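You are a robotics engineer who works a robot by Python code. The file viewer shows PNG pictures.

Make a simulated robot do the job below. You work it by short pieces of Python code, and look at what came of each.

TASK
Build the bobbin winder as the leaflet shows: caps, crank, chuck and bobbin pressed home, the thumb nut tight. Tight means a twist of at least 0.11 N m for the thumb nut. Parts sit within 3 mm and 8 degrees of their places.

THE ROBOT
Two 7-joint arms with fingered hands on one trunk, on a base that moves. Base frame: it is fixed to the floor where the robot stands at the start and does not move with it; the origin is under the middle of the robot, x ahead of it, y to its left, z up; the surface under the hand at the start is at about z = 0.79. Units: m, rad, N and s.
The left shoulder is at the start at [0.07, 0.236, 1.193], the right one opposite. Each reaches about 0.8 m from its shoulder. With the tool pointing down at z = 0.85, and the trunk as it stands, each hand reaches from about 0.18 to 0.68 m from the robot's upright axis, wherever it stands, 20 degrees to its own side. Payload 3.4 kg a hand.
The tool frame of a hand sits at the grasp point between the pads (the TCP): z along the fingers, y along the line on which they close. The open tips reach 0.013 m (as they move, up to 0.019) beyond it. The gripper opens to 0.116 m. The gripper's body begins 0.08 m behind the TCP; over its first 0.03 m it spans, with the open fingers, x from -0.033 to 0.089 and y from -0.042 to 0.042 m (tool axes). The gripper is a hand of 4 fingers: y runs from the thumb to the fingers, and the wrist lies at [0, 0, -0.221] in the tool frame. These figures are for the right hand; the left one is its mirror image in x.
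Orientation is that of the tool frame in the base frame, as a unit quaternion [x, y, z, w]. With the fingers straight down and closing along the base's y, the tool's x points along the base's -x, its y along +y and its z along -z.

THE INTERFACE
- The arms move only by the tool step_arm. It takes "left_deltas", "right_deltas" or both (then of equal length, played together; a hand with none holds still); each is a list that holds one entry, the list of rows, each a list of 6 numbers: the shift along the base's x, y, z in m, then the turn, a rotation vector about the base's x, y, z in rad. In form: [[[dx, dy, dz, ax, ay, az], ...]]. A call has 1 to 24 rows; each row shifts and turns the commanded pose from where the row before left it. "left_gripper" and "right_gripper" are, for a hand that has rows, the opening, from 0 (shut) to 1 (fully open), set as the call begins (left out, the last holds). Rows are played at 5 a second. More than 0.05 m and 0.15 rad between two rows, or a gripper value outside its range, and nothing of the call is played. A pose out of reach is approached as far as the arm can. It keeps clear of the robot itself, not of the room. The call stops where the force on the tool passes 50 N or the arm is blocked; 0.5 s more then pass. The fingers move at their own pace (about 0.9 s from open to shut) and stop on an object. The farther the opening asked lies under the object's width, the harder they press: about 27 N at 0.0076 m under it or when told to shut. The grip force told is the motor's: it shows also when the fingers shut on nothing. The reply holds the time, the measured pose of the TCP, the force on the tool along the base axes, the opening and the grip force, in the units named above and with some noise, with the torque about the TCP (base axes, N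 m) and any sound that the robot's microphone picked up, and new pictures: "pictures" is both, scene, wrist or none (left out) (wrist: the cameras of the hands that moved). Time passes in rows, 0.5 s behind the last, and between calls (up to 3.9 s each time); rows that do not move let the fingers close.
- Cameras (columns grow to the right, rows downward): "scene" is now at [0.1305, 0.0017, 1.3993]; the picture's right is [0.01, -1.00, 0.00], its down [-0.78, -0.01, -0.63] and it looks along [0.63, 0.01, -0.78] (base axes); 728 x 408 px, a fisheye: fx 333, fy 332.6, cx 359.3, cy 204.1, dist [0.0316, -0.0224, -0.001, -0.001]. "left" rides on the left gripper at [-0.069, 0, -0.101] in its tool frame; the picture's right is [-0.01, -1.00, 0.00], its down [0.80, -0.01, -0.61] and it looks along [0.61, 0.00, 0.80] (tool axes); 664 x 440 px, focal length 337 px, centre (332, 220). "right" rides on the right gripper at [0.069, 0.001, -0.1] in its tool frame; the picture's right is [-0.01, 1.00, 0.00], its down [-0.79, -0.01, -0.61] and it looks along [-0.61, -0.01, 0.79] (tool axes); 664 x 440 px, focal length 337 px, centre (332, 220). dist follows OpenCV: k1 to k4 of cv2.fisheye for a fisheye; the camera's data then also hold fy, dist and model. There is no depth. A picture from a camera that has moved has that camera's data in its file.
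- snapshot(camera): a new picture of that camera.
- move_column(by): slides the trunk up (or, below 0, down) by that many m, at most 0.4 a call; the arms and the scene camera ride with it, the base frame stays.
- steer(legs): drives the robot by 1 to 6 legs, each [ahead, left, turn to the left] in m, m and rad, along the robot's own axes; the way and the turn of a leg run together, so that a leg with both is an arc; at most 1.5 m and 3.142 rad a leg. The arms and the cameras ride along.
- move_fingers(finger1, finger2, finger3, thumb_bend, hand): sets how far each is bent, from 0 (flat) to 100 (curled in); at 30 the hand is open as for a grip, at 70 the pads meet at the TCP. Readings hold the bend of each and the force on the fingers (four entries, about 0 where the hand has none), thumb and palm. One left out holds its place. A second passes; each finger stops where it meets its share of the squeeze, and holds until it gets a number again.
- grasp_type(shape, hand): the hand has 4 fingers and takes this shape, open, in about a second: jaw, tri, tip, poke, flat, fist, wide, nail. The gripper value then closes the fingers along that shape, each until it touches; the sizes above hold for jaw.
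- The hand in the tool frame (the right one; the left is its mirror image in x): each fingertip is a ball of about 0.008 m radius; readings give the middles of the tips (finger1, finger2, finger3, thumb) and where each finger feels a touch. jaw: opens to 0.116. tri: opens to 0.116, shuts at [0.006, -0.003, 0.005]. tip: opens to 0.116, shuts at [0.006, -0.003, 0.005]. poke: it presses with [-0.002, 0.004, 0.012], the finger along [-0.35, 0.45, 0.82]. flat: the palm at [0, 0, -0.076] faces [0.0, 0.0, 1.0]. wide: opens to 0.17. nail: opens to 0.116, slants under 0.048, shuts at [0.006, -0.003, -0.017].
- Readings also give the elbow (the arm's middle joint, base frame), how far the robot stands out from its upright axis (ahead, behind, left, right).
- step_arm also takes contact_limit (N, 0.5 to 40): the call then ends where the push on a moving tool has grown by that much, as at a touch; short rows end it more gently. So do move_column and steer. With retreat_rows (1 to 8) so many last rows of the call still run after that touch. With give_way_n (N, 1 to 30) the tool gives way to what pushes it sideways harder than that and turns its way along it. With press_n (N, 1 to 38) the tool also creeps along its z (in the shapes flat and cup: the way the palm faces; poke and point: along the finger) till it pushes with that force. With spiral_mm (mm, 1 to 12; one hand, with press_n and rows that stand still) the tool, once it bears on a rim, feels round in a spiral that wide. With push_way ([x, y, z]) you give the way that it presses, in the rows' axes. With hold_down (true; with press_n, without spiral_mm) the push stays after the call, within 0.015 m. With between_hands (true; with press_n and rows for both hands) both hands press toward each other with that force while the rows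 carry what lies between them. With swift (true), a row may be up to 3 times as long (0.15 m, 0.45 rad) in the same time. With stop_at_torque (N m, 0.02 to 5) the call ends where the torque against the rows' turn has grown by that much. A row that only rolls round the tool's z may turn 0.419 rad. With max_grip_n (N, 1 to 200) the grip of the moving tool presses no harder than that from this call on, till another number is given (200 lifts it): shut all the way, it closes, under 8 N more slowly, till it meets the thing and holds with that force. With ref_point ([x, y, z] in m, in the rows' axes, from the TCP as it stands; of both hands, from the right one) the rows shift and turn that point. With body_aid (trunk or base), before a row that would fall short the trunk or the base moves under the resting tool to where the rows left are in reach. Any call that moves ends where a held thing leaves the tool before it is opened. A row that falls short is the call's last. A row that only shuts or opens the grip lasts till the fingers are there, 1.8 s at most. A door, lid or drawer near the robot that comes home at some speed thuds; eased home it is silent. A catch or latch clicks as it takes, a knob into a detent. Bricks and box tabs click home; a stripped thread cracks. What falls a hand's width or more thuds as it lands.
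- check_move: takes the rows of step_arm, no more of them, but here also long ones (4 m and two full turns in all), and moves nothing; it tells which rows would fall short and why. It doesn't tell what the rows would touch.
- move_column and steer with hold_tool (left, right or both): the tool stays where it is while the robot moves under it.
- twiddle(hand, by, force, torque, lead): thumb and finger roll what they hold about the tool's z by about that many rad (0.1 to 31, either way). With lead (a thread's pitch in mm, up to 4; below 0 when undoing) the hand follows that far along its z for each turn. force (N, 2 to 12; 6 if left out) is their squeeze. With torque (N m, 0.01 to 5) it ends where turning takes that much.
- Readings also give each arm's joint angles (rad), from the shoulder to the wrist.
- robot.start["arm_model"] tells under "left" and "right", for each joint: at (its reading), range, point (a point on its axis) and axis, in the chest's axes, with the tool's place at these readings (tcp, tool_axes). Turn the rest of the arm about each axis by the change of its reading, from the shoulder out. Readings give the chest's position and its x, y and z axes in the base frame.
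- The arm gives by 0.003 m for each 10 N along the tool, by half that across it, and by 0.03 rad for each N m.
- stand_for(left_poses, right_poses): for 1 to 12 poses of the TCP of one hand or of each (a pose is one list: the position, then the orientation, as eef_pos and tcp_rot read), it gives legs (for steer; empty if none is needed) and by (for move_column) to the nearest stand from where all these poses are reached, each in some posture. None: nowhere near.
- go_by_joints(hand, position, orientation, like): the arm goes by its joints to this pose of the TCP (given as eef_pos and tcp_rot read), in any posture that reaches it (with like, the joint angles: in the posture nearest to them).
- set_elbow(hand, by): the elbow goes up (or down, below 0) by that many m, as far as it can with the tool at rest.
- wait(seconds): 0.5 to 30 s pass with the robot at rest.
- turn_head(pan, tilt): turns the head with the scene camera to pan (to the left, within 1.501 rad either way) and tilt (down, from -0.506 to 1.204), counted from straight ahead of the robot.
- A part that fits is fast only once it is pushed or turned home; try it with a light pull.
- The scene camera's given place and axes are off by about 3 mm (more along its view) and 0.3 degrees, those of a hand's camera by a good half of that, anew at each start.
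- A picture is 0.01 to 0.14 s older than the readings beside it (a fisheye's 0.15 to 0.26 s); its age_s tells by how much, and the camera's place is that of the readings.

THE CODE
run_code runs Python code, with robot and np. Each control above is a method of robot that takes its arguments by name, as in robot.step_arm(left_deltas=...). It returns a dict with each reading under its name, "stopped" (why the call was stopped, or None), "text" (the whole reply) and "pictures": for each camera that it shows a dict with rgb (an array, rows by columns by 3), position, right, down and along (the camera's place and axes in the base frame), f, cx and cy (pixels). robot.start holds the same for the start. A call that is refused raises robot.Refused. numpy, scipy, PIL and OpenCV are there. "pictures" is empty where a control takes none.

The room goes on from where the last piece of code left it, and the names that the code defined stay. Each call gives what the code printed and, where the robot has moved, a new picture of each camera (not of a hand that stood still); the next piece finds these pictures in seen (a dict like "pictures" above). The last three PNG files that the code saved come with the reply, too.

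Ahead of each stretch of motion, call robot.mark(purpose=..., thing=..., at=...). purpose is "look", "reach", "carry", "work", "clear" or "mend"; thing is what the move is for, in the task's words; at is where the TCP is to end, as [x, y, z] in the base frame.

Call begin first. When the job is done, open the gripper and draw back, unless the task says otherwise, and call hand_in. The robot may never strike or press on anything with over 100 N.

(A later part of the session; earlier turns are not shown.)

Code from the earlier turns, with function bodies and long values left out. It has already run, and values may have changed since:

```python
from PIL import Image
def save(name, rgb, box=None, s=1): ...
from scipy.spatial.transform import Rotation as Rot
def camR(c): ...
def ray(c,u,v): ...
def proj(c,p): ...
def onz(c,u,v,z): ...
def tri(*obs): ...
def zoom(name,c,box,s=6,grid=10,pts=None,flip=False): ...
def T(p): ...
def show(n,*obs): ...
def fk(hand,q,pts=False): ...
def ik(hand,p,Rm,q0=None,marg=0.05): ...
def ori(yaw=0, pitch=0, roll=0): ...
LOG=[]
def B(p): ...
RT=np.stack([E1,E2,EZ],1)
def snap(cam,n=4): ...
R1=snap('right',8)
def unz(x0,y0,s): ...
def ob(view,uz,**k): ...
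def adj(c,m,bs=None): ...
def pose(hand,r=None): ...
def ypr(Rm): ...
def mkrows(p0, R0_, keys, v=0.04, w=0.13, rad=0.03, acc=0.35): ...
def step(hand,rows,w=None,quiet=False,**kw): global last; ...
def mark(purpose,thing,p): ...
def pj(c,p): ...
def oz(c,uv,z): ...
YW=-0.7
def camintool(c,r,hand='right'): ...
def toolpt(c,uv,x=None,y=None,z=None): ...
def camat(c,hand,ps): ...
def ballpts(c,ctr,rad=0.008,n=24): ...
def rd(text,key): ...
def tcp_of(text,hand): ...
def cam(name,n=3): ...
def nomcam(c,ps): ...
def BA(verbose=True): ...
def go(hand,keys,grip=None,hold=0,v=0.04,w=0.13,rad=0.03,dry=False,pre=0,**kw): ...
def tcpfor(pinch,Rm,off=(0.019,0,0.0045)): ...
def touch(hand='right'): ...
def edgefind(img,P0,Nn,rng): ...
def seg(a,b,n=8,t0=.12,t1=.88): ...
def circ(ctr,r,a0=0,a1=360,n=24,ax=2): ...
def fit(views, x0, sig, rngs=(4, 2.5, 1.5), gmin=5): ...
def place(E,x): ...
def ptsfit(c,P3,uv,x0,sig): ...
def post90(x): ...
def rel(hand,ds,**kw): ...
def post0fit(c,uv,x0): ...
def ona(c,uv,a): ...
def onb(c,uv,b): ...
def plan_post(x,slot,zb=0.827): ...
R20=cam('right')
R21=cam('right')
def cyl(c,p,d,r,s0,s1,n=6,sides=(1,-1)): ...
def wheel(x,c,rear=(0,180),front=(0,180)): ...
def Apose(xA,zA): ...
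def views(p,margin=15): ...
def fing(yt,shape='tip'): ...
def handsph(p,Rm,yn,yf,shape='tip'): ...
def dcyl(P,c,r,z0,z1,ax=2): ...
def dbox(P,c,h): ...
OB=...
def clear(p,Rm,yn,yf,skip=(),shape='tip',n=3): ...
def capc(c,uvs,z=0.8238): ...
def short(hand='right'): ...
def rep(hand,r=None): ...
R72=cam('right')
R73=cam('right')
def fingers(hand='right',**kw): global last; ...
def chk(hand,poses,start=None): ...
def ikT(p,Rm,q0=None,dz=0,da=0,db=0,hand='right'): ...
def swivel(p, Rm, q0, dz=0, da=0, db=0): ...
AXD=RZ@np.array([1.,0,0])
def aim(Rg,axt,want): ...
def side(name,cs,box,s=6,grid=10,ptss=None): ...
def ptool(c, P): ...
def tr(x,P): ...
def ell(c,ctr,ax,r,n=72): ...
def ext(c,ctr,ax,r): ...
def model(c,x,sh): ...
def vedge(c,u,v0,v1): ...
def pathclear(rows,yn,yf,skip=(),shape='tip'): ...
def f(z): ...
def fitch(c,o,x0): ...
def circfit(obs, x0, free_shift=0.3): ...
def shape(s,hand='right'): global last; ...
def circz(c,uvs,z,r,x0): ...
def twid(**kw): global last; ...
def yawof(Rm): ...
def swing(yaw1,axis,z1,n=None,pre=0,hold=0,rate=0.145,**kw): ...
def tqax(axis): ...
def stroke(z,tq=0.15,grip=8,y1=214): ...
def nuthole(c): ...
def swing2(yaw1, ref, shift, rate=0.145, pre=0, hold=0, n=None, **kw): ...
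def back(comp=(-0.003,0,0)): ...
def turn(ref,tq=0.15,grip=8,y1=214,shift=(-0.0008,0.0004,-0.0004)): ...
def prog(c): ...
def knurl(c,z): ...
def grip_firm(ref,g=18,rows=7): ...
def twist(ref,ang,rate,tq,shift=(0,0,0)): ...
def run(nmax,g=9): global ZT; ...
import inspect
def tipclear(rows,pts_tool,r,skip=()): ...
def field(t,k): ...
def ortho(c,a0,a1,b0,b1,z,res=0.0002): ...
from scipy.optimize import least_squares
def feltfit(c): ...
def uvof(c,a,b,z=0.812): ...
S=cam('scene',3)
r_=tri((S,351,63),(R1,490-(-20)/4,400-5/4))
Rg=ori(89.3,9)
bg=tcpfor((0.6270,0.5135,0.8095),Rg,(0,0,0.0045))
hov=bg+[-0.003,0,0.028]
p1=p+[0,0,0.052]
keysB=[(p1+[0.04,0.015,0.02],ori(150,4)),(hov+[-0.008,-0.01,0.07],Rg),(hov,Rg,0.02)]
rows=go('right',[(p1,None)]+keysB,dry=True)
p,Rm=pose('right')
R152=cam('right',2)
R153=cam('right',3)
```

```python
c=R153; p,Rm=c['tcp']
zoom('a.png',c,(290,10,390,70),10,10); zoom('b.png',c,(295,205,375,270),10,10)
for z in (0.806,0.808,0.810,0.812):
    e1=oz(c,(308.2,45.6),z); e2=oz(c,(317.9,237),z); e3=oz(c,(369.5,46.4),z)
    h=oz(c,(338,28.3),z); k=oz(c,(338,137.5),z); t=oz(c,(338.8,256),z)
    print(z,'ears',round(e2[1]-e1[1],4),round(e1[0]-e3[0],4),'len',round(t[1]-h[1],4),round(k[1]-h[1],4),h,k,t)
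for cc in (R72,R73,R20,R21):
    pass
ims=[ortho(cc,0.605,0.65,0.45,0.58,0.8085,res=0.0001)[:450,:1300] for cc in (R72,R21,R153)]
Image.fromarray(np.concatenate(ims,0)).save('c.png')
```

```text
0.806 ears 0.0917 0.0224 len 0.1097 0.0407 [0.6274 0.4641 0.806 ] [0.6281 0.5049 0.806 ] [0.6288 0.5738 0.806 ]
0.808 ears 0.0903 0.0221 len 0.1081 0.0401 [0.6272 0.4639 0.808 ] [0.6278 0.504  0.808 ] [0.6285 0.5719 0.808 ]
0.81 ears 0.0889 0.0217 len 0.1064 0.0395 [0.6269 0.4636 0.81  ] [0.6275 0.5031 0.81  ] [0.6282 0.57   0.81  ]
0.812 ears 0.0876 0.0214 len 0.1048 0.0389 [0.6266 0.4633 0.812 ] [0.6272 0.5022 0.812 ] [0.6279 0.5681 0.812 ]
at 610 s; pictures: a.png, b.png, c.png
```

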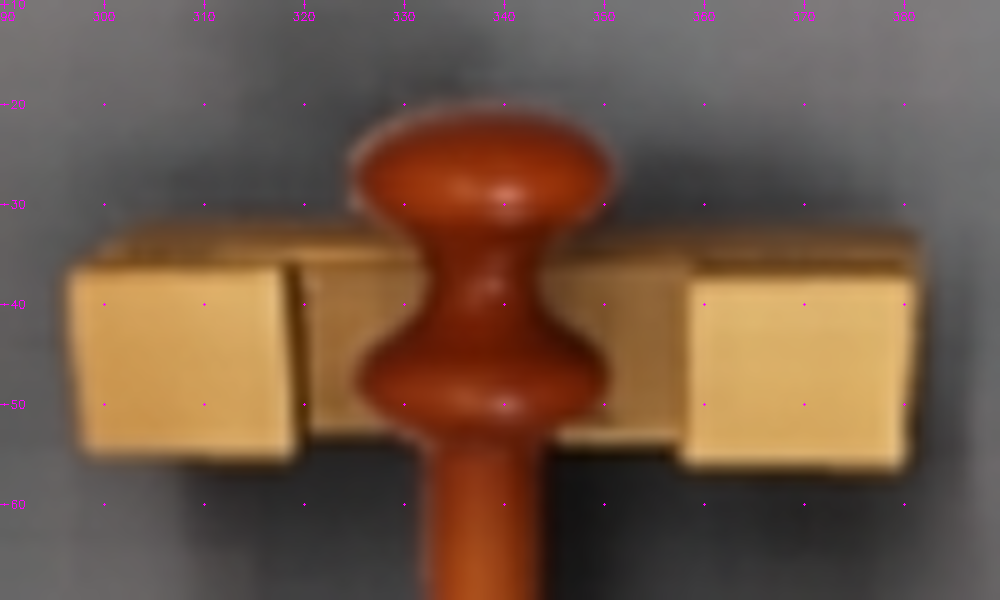

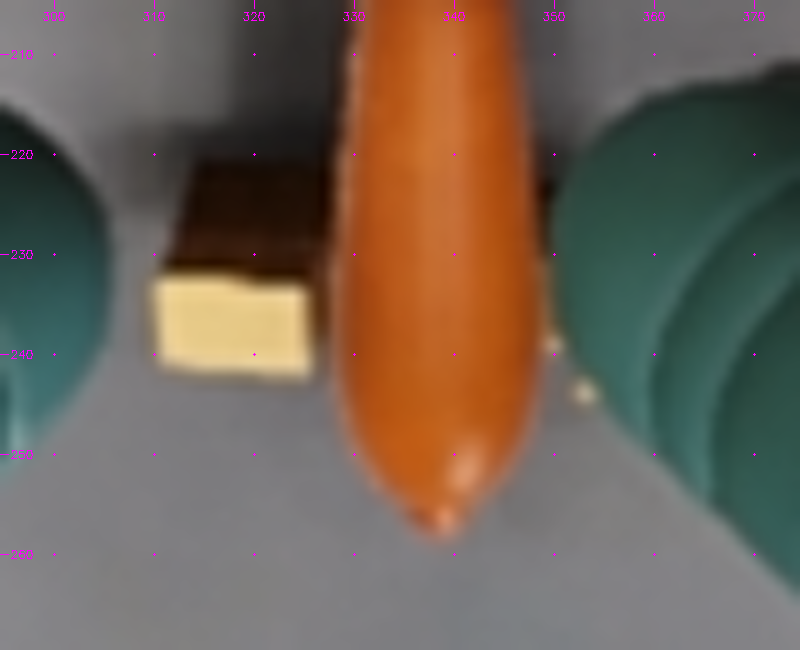

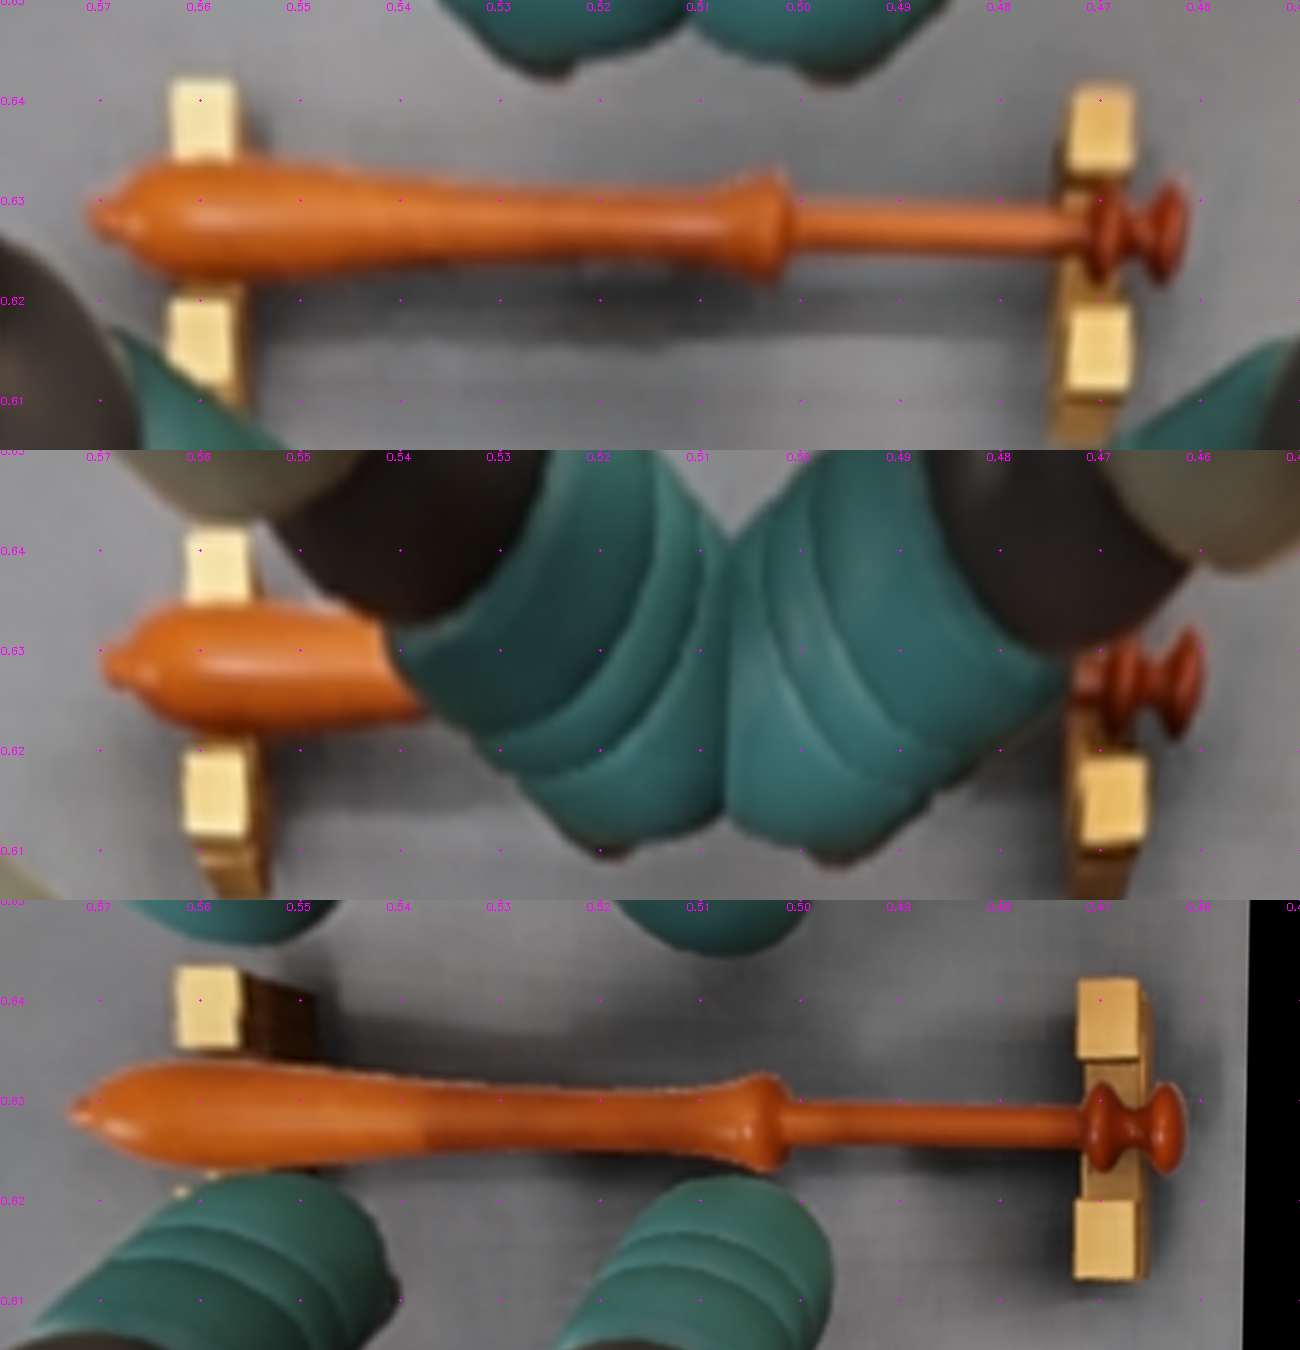

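```python
p,Rm=R153['tcp']
tg=tcpfor((0.6276,0.5133,0.8099),Rm,(0,-0.0003,0.0043)); d=tg-p; print(d)
rel('right',[[d[0]*.4,d[1]*.4,-0.005],[d[0]*.4,d[1]*.4,-0.005],[0,0,-0.005],[0,0,-0.005]]+[[0,0,(d[2]+0.02)/3]]*3,contact_limit=2); touch()
R154=cam('right',3)
c=R154
zoom('a.png',c,(270,10,390,320),4,10,pts=[pj(c,(0.6275,0.5031,0.8099)),pj(c,(0.6282,0.570,0.8099)),pj(c,(0.6269,0.4636,0.8099))])
```

```text
[-0.0004  0.0005 -0.028 ]
t=612.0 right p=[0.6239 0.5148 0.8156] ypr=[89.1  8.8 -0.1] F=[ 0.6 -0.3  0.6] Tq=[0.   0.   0.03] w=0.018 g=0.0 ff=[0.1, 0.3, 0.0, 0.0, 0.0, 0.1] stop=stopped in row 7 (right hand): the force on the tool changed by as much as was asked; the  []
[[0.0192, 0.0158, 0.0042], [-0.0189, 0.0162, 0.0039], [-0.0194, -0.0171, 0.0037], [0.0185, -0.0169, 0.0051]] ['right_touch: [-, [-0.0193, 0.0174, 0.0148], -, -]']
at 612 s; pictures: scene, right, a.png
```

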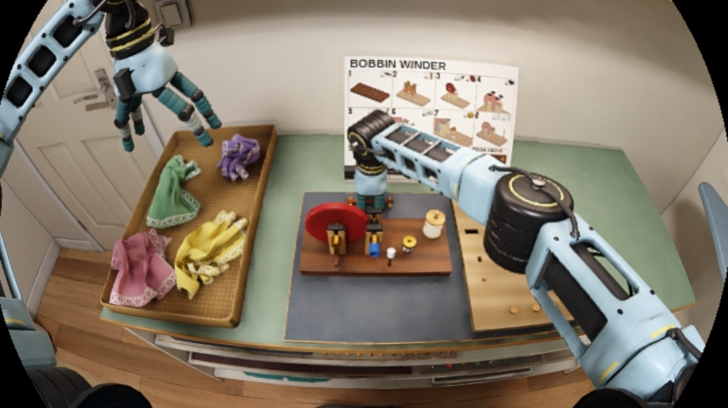

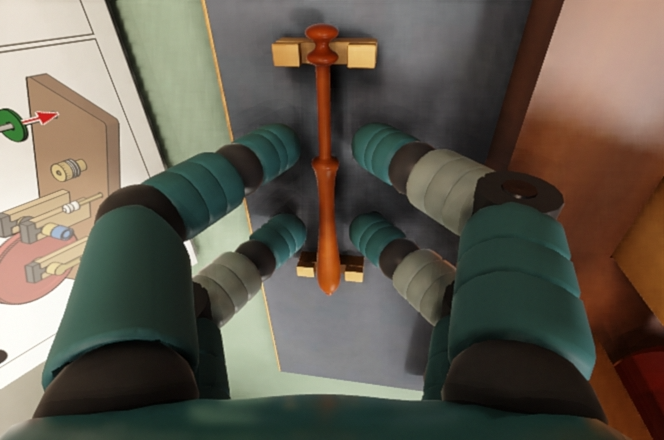

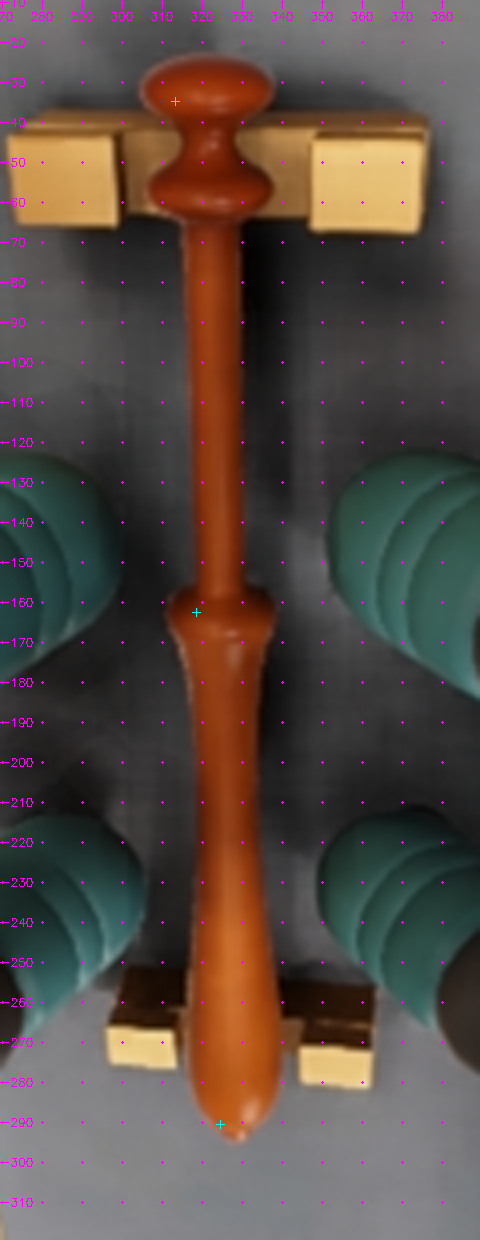

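```python
c=R154
for z in (0.003,0.0045,0.006,0.0075):
    h=toolpt(c,(321.6,32.5),z=z); k=toolpt(c,(325,164),z=z); t=toolpt(c,(328.5,293),z=z)
    e1=toolpt(c,(286,54.3),z=z); e3=toolpt(c,(361.3,55.5),z=z); e2=toolpt(c,(305,271.2),z=z); e4=toolpt(c,(353.5,276),z=z)
    print(z,'len',round(h[0]-t[0],4),round(h[0]-k[0],4),'ears',round((e1[0]+e3[0]-e2[0]-e4[0])/2,4),h,k,t)
```

```text
0.003 len 0.1054 0.0394 ears 0.0871 [ 0.0522 -0.0005  0.003 ] [ 0.0128 -0.0006  0.003 ] [-0.0532 -0.0006  0.003 ]
0.0045 len 0.1069 0.04 ears 0.0884 [ 0.052  -0.0005  0.0045] [ 0.012  -0.0006  0.0045] [-0.055  -0.0007  0.0045]
0.006 len 0.1084 0.0405 ears 0.0897 [ 0.0517 -0.0006  0.006 ] [ 0.0112 -0.0007  0.006 ] [-0.0567 -0.0007  0.006 ]
0.0075 len 0.11 0.0411 ears 0.091 [ 0.0515 -0.0006  0.0075] [ 0.0104 -0.0007  0.0075] [-0.0585 -0.0008  0.0075]
at 612 s; pictures: none, as the robot has not moved
```

```python
rel('right',[[0,0,0]]*6,w=0,max_grip_n=12); touch()
R155=cam('right',3)
side('a.png',[R154,R155],(270,10,390,320),4)
```

```text
t=614.9 right p=[0.6258 0.5133 0.8142] ypr=[89.3  8.8 -0.1] F=[ 0.5 -0.5 -0.2] Tq=[-0.03 -0.03  0.02] w=0.0018 g=12.2 ff=[10.1, 10.3, 9.7, 0.0, 10.9, 0.0] stop= []
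[[0.0191, 0.0086, 0.0039], [-0.0189, 0.008, 0.0035], [-0.0183, -0.0097, 0.0044], [0.0195, -0.005, 0.0038]] ['right_touch: [[0.0183, 0.0038, 0.0023], [-0.0191, 0.0037, 0.0024], [-0.0191, -0.0039, 0.0031], [0.0179, 0.0003, 0.0029]]']
at 615 s; pictures: scene, right, a.png
```

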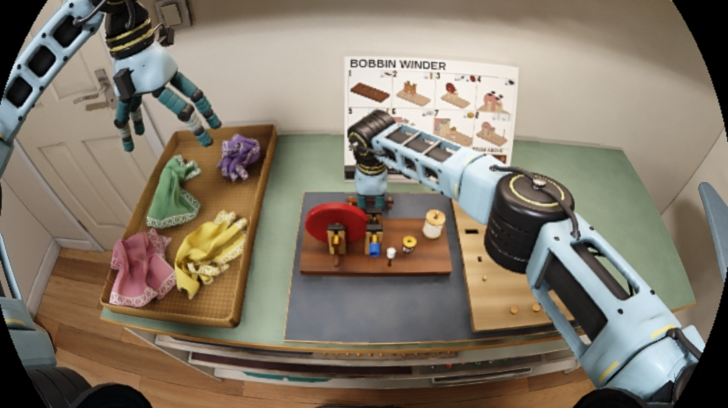

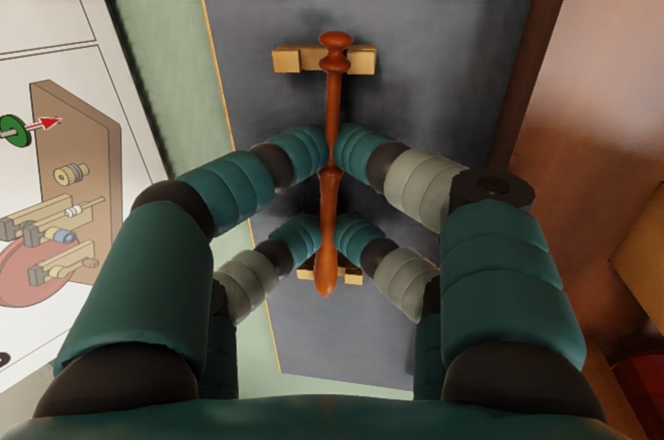

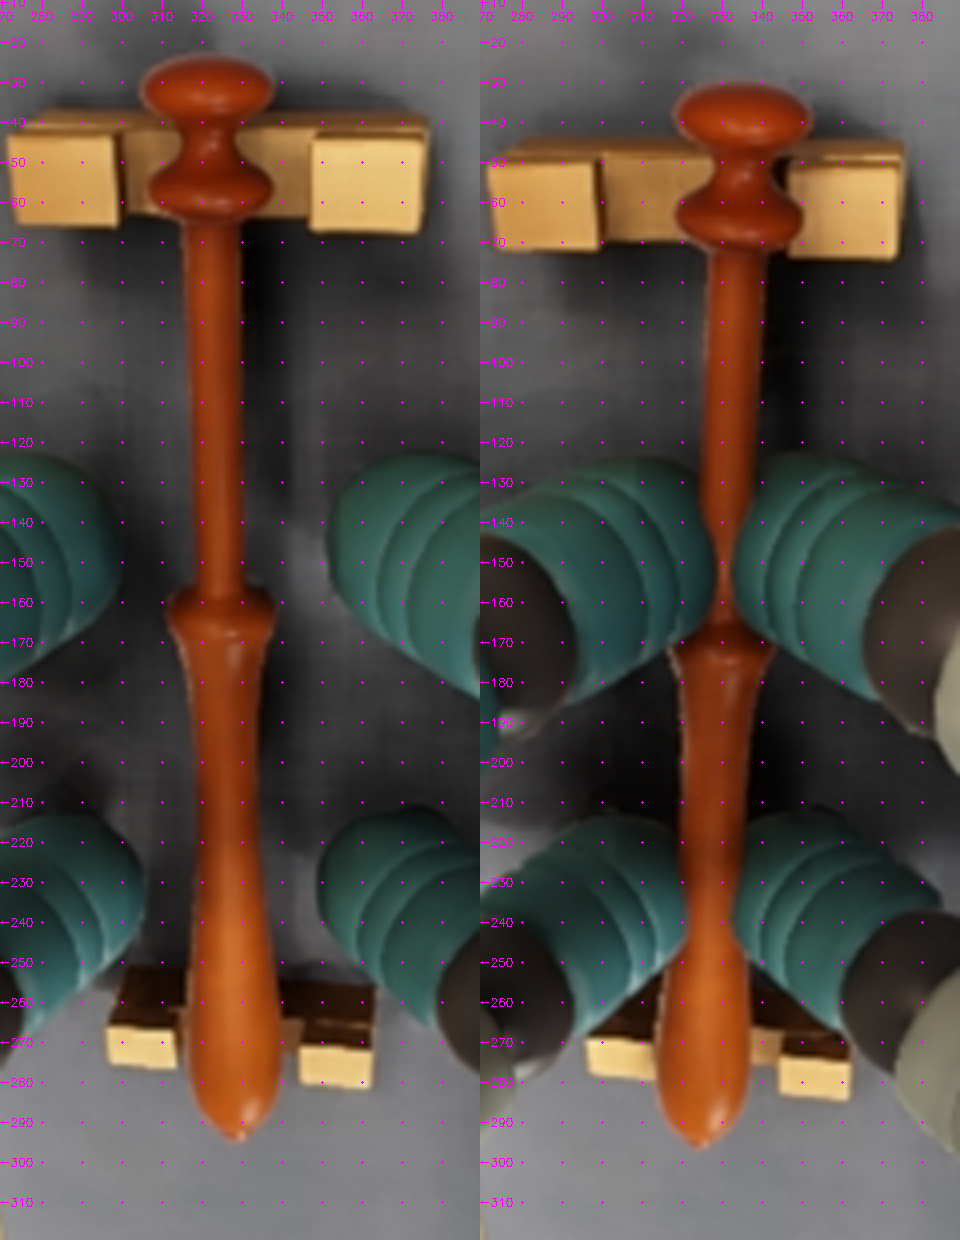

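```python
p,Rm=pose('right')
mark('carry','bobbin',(0.385,0.5125,0.892))
go('right',[(p+[-0.002,0,0.03],None,0.012)]); touch()
R156=cam('right',3)
side('a.png',[R155,R156],(270,10,390,320),4)
```

```text
t=616.0 right p=[0.6234 0.5141 0.8451] ypr=[89.3  8.7 -0.2] F=[ 0.3  0.6 -0.1] Tq=[ 0.   -0.01 -0.02] w=0.0018 g=11.7 ff=[10.0, 10.2, 9.7, 0.0, 10.7, 0.1] stop= []
[[0.0185, 0.0086, 0.0041], [-0.0189, 0.008, 0.0035], [-0.0183, -0.0097, 0.0044], [0.0195, -0.005, 0.0038]] ['right_touch: [[0.0191, 0.0035, 0.0029], [-0.019, 0.0031, 0.0032], [-0.0192, -0.0035, 0.0036], [0.0175, 0.0004, 0.0018]]']
at 616 s; pictures: scene, right, a.png
```

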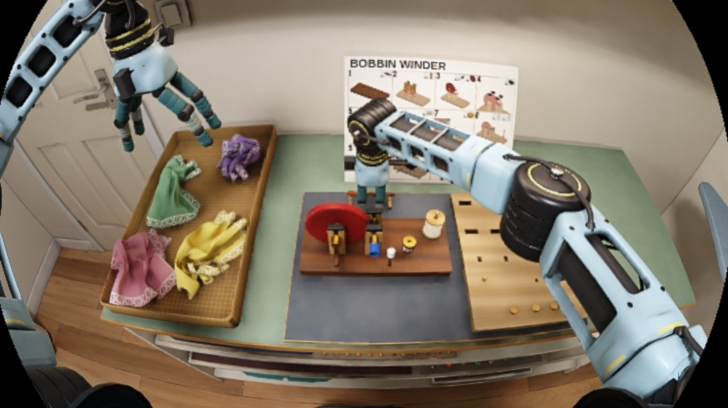

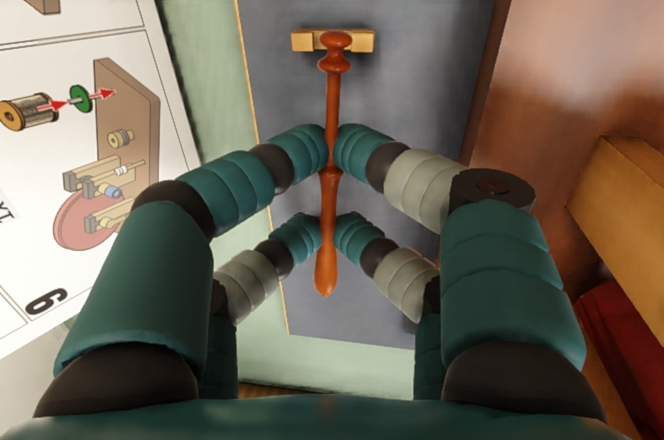

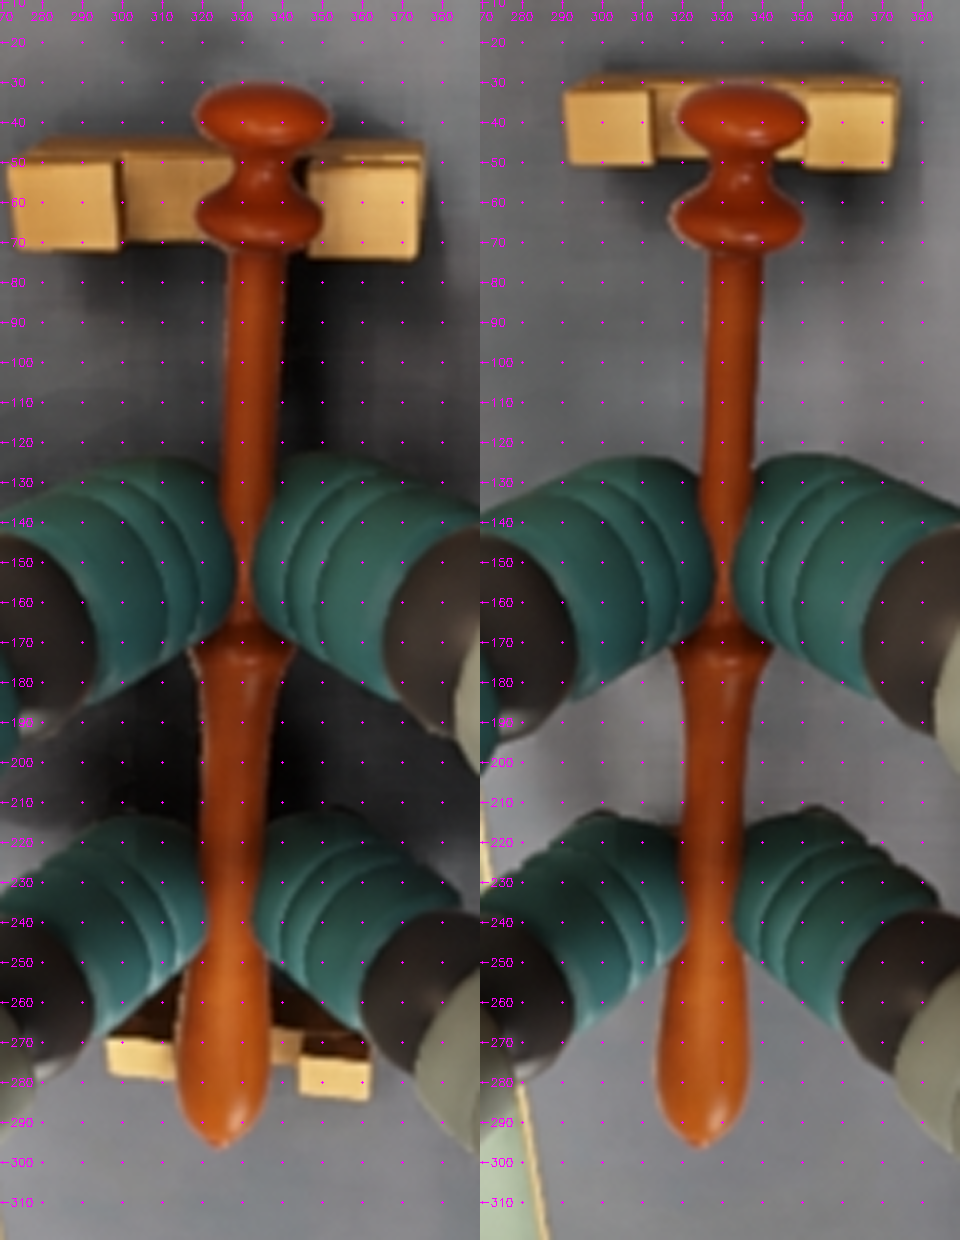

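```python
ref154=[(321.6,32.5),(322.0,56.8),(325,164),(328.5,293)]
X=np.array([toolpt(R154,uv,z=0.0043)[0] for uv in ref154]); SV=X[0]-X; print(SV)
def bobfit(c,uvs,zn=0.0026,zf=0.0032):
    p,Rm=c['tcp']
    def pts(x):
        a=np.array([-1,x[3],x[4]]); a/=np.linalg.norm(a); return x[:3],a
    def res(x):
        o,a=pts(x); r=[]
        for s,uv in zip(SV,uvs):
            if uv is not None: r+=list((pj(c,p+Rm@(o+a*s))-np.array(uv))/0.5)
        for xx,zz in ((0.019,zn),(-0.019,zf)): r.append(((o+a*(xx-o[0])/a[0])[2]-zz)/0.0008)
        return r
    r=least_squares(res,[0.05,0,0.003,0,0]); o,a=pts(r.x); print('res',np.round(r.fun,1)); return o,a
bo,ba=bobfit(R156,[(335.2,39.2),(333.8,63.7),(330,171.8),(324.2,295.5)])
BT=bo+ba*(SV[3]+0.0012); print(bo,ba,np.degrees(ba[1:]),BT)
Rd=aim(ori(YW),ba,AXD); print(AXD,ypr(Rd))
mouth=np.array([0.443,0.5118,0.888])
hv=tcpfor(mouth-AXD*0.014,Rd,BT); print(hv)
p,Rm=pose('right')
keysC=[(p+[-0.008,-0.01,0.10],None),((0.50,0.475,0.985),ori(45,2)),(hv+[-0.012,-0.008,0.06],Rd),(hv,Rd,0.015)]
rows=go('right',keysC,dry=True); pathclear(rows,0.009,0.009,skip=('mat','cr1','cr2')); tipclear(rows,[bo+ba*s for s in np.linspace(0,0.107,15)],0.005,skip=('mat','cr1','cr2'))
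chk('right',[(hv,Rd),(hv+AXD*0.045,Rd)])
```

```text
[0.     0.0061 0.0399 0.1067]
res [-0.2  0.7  0.6  0.7 -0.8 -2.3  0.4  0.3 -1.8 -1. ]
[0.0509 0.0031 0.0002] [-0.9981 -0.0537  0.031 ] [-3.0744  1.7755] [-0.0568 -0.0027  0.0035]
[ 0.9999 -0.0122  0.    ] [2.377  1.7762 0.026 ]
[0.3721 0.5123 0.8898]
20 every row is in reach
right fingertips at the last pose, as now bent (base frame): [[0.527, 0.34, 0.885], [0.563, 0.327, 0.887], [0.557, 0.311, 0.887], [0.522, 0.328, 0.885]]
[(34.3, 's3', 'near+', 1), (36.0, 'saxle', 'near+', 0), (43.7, 'chuck', 'far-', 19), (48.4, 'wheel', 'far+', 7), (53.3, 's4', 'far-', 11)]
[('chuck', 9.9), ('saxle', 31.9), ('guide', 33.8), ('wheel', 42.7), ('s4', 48.1), ('board', 49.7)]
every row is in reach
at 616 s; pictures: scene
```

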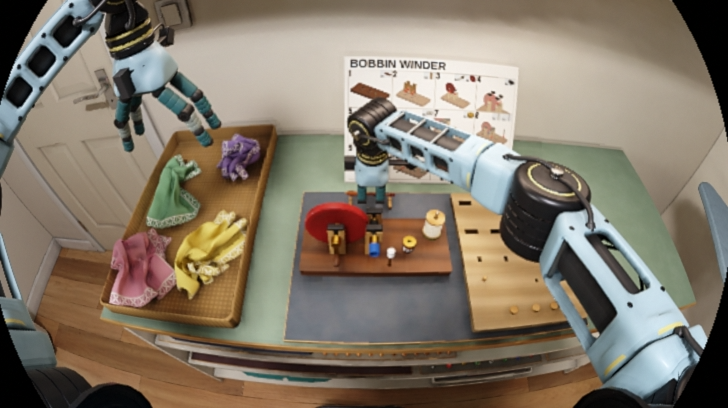

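```python
go('right',keysC); touch()
R157=cam('right',3); c=R157
zoom('a.png',c,(270,230,390,400),7,10,pts=[pj(c,mouth),pj(c,c['tcp'][0]+c['tcp'][1]@BT)])
side('b.png',[R156,R157],(270,10,390,320),4)
```

```text
t=616.9 right p=[0.6213 0.5115 0.8645] ypr=[89.2  8.7 -0.3] F=[ 0.2  0.1 -0.4] Tq=[ 0.02 -0.01 -0.03] w=0.0003 g=12.1 ff=[0.0, 0.1, 0.1, 0.1, 0.0, 0.1] stop=stopped in row 3 (right hand): the held thing left the tool; the commanded pose is now the []
[[0.0184, 0.0047, 0.0021], [-0.0192, 0.0035, 0.0015], [-0.0194, -0.0045, 0.0031], [0.0191, -0.003, 0.0023]] []
at 617 s; pictures: scene, right, a.png, b.png
```

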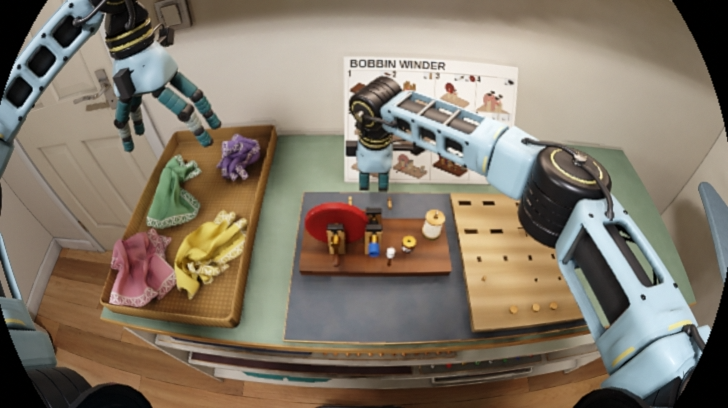

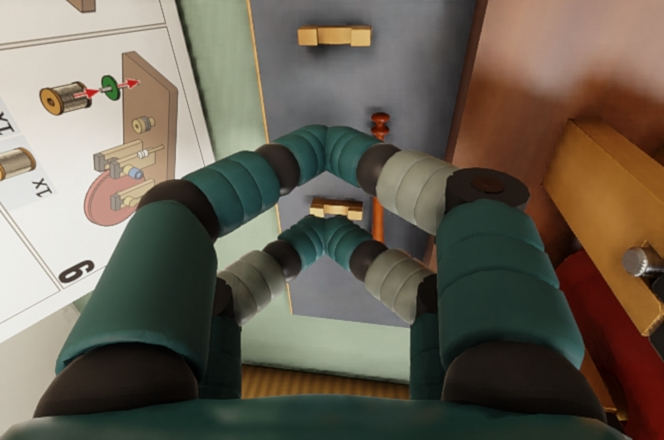

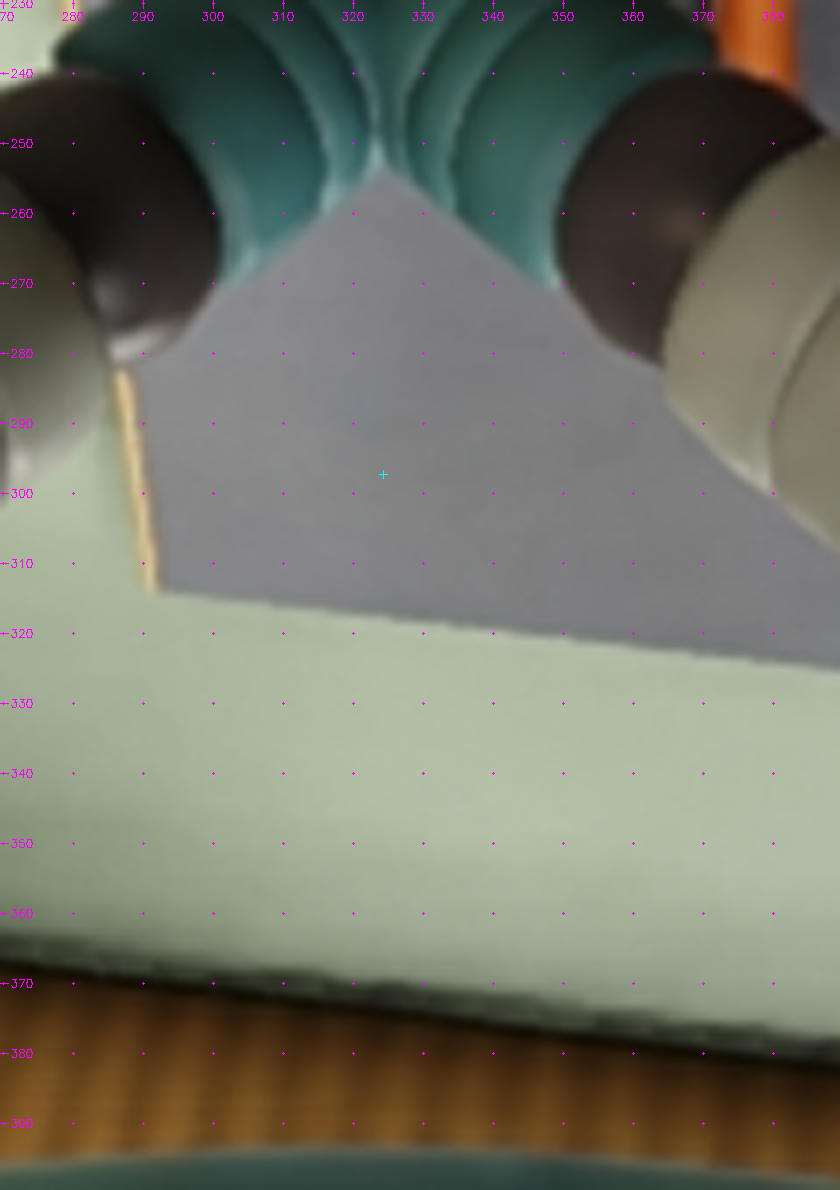

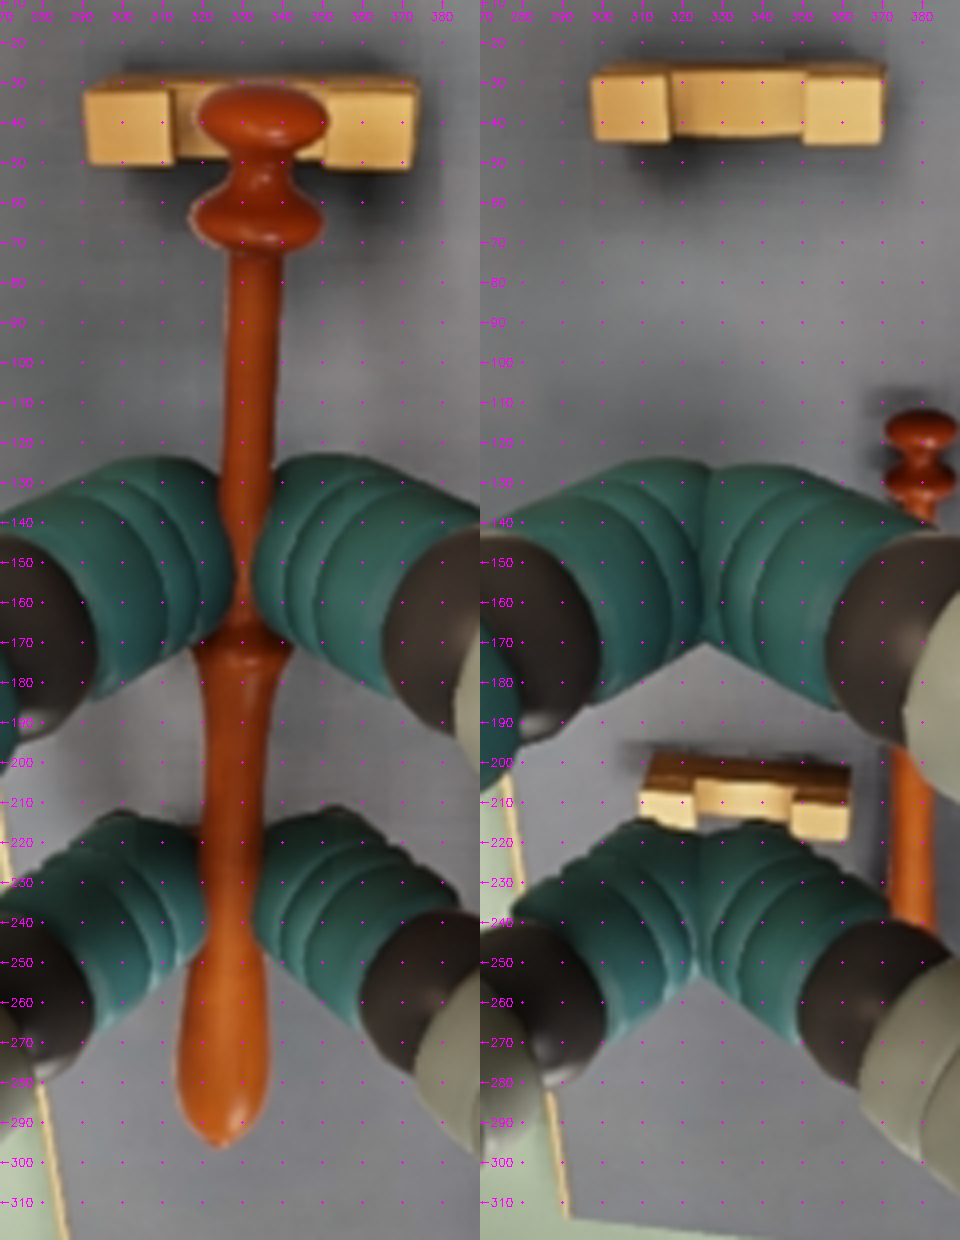

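```python
print(LOG[-1][-900:])
R158=cam('right',4); c=R158
zoom('a.png',c,(290,90,470,330),4,10)
Image.fromarray(ortho(c,0.56,0.66,0.47,0.66,0.803,res=0.00015)).save('b.png')
S=cam('scene',6); zoom('c.png',S,(290,180,420,260),9,10)
print(oz(c,(380,117.5),0.8028),oz(c,(379.5,129),0.8028),oz(c,(377.3,230),0.803))
```

```text
, 0.0, -0.4]
right_torque: [0.01, -0.02, -0.03]
right_gripper_width: 0.0003
right_gripper_force: 12.1
right_shape: tip
right_bend: [72.0, 73.0, 72.0, 72.0]
right_finger forces: [0.0, 0.1, 0.1, 0.1, 0.0, 0.1]
right_fingertips: [[0.0184, 0.0047, 0.0021], [-0.0192, 0.0035, 0.0015], [-0.0194, -0.0045, 0.0031], [0.0191, -0.003, 0.0023]]
right_joint angles: [1.37, 0.033, -1.585, 0.834, -1.82, 1.316, 0.84]
right_elbow: [0.451, 0.1541, 1.1341]
right joints allow a turn about the tool's z of: [2.269, -3.84]
trunk travel left (down, up): [-0.696, 0.244]
robot x, y, heading: [0.2235, 0.487, -0.415]
stands out: [0.646, 0.263, 0.516, 0.291]
chest position: [0.2318, 0.4862, 1.1894]
chest axes: [[0.9165, -0.3999, -0.0037], [0.3999, 0.9166, -0.0017], [0.004, 0.0001, 1.0]]
head pan, tilt: [0.012, 0.89]
stopped in row 3 (right hand): the held thing left the tool; the commanded pose is now the measured one
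[0.6055 0.5038 0.8028] [0.6054 0.5095 0.8028] [0.603  0.5725 0.803 ]
at 617 s; pictures: a.png, b.png, c.png
```

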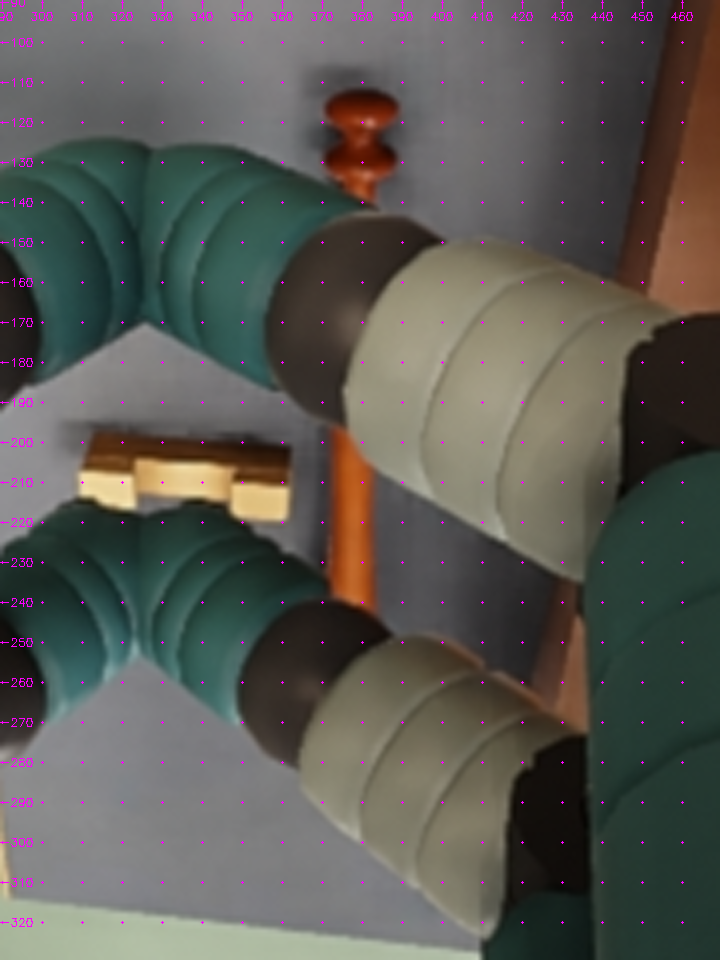

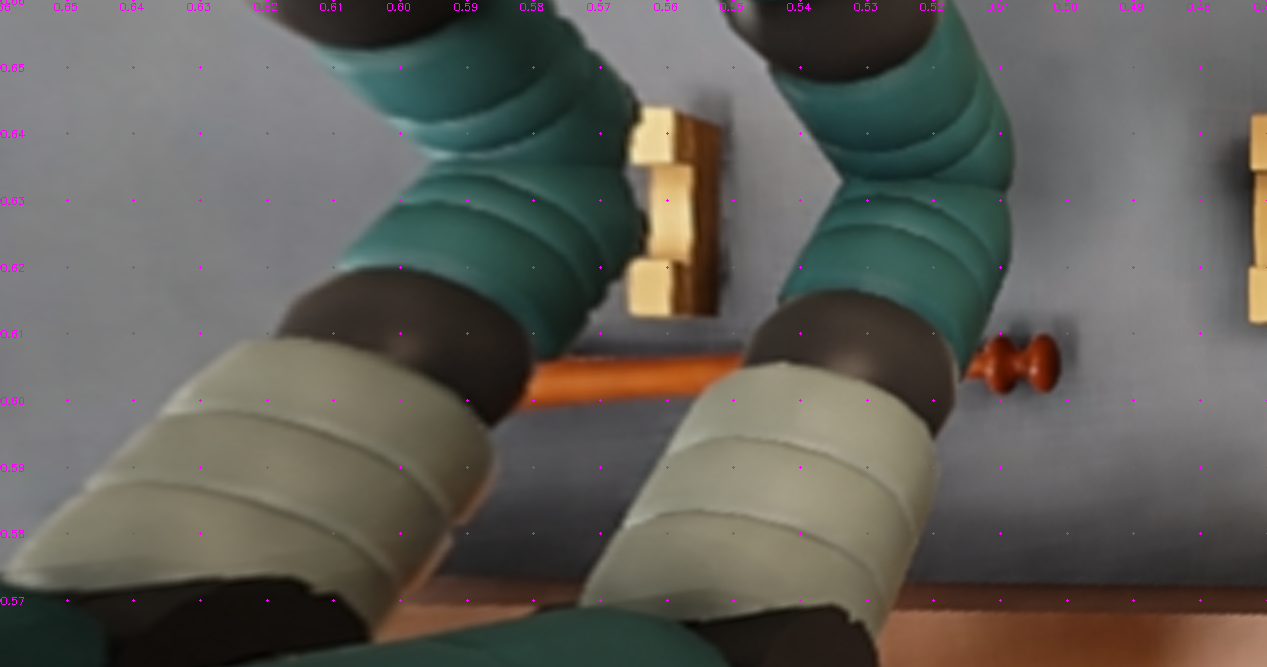

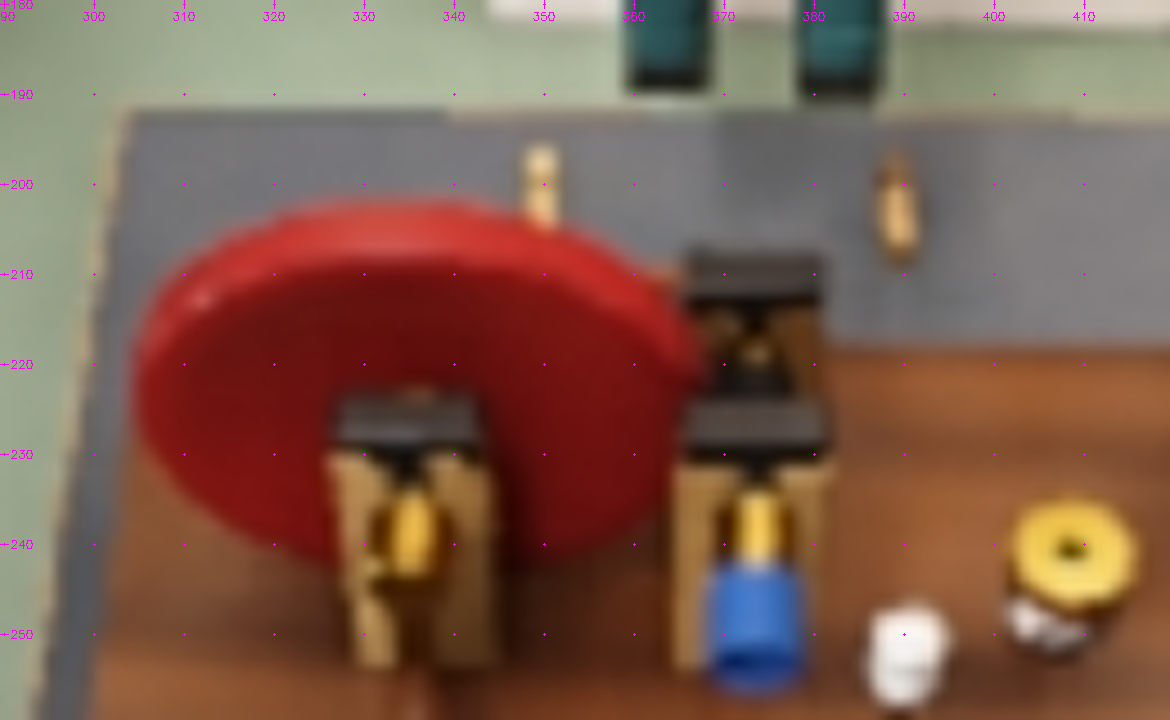

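```python
OB['board']=(dbox,((0.5075,0.5045,0.81),(0.0658,0.1475,0.011)))
OB['cr1']=(dbox,((0.6283,0.5595,0.803),(0.015,0.003,0.0055))); OB['cr2']=(dbox,((0.6272,0.4695,0.803),(0.015,0.003,0.0055)))
H0=np.array([0.6055,0.5038,0.8028]); bd=np.array([0.603-0.6055,0.5725-0.5038,0.0002]); bd/=np.linalg.norm(bd); byaw=np.degrees(np.arctan2(bd[1],bd[0])); print(byaw)
mid=H0+bd*0.059; print(mid)
for pit in (0,-6,-9,-12,-15,-18):
    Rg=ori(byaw,pit)
    for off in (0,0.002):
        q=tcpfor(mid+[off,0,0],Rg,(0,0,-0.0097))
        print(pit,off,clear(q,Rg,0.0135,0.0135,shape='nail',n=4),'wrist',q+Rg@[0,0,-0.221])
def pq(p,Rm): return [float(x) for x in B(p)]+[float(x) for x in Rot.from_matrix(RT@Rm).as_quat()]
Rg=ori(byaw,-13); q=tcpfor(mid,Rg,(0,0,-0.0097))
print(robot.stand_for(right_poses=[pq(q,Rg),pq(q+[0,0,0.03],Rg)])['text'])
L=cam('left',2); Image.fromarray(L['rgb']).save('a.png')
zoom('b.png',S,(0,0,364,408),3,20)
for uv in ((55,250),(115,256),(20,265),(60,380),(20,330)): print(uv,oz(S,uv,0.0))
```

```text
92.08407963890895
[0.6034 0.5628 0.803 ]
0 0 [(-6.2, 'board', 'far+'), (4.0, 's1', 'far+'), (4.6, 'mat', 'near+'), (4.7, 'cr1', 'near-')] wrist [0.6034 0.5628 1.0143]
0 0.002 [(-5.6, 'board', 'far+'), (4.6, 'mat', 'near+'), (4.7, 'cr1', 'near-'), (6.0, 's1', 'far+')] wrist [0.6054 0.5628 1.0143]
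-6 0 [(-2.6, 'board', 'far+'), (3.0, 'mat', 'near-'), (4.5, 'cr1', 'near-'), (7.6, 's1', 'far+')] wrist [0.6254 0.5628 1.0131]
-6 0.002 [(-1.9, 'board', 'far+'), (3.0, 'mat', 'near-'), (4.5, 'cr1', 'near-'), (9.6, 's1', 'far+')] wrist [0.6274 0.5628 1.0131]
-9 0 [(-0.9, 'board', 'far+'), (2.3, 'mat', 'near-'), (4.4, 'cr1', 'near-'), (9.6, 's1', 'far+')] wrist [0.6364 0.5628 1.0117]
-9 0.002 [(0.0, 'board', 'far+'), (2.3, 'mat', 'near-'), (4.4, 'cr1', 'near-'), (11.6, 's1', 'far+')] wrist [0.6384 0.5628 1.0117]
-12 0 [(0.9, 'board', 'far+'), (1.5, 'mat', 'near-'), (4.3, 'cr1', 'near-'), (11.7, 's1', 'far+')] wrist [0.6473 0.5628 1.0097]
-12 0.002 [(1.5, 'mat', 'near-'), (2.0, 'board', 'far+'), (4.3, 'cr1', 'near-'), (13.7, 's1', 'far+')] wrist [0.6493 0.5628 1.0097]
-15 0 [(0.7, 'mat', 'near-'), (2.6, 'board', 'far+'), (4.2, 'cr1', 'near-'), (14.0, 's1', 'far+')] wrist [0.658  0.5628 1.0071]
-15 0.002 [(0.7, 'mat', 'near-'), (3.9, 'board', 'far+'), (4.2, 'cr1', 'near-'), (16.0, 's1', 'far+')] wrist [0.66   0.5628 1.0071]
-18 0 [(-0.2, 'mat', 'near-'), (3.5, 'cr1', 'near-'), (4.3, 'board', 'far+'), (16.4, 's1', 'far+')] wrist [0.6686 0.5628 1.0039]
-18 0.002 [(-0.2, 'mat', 'near-'), (3.7, 'cr1', 'near-'), (5.8, 'board', 'far+'), (18.4, 's1', 'far+')] wrist [0.6706 0.5628 1.0039]
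legs: [[0.0, 0.15, 0.0], [0.0, 0.0, 0.524]]
by: -0.1
(55, 250) [0.8797 2.5318 0.    ]
(115, 256) [0.8866 1.9324 0.    ]
(20, 265) [0.7185 2.9097 0.    ]
(60, 380) [0.0993 2.0835 0.    ]
(20, 330) [0.2763 2.6134 0.    ]
at 617 s; pictures: scene, a.png, b.png
```

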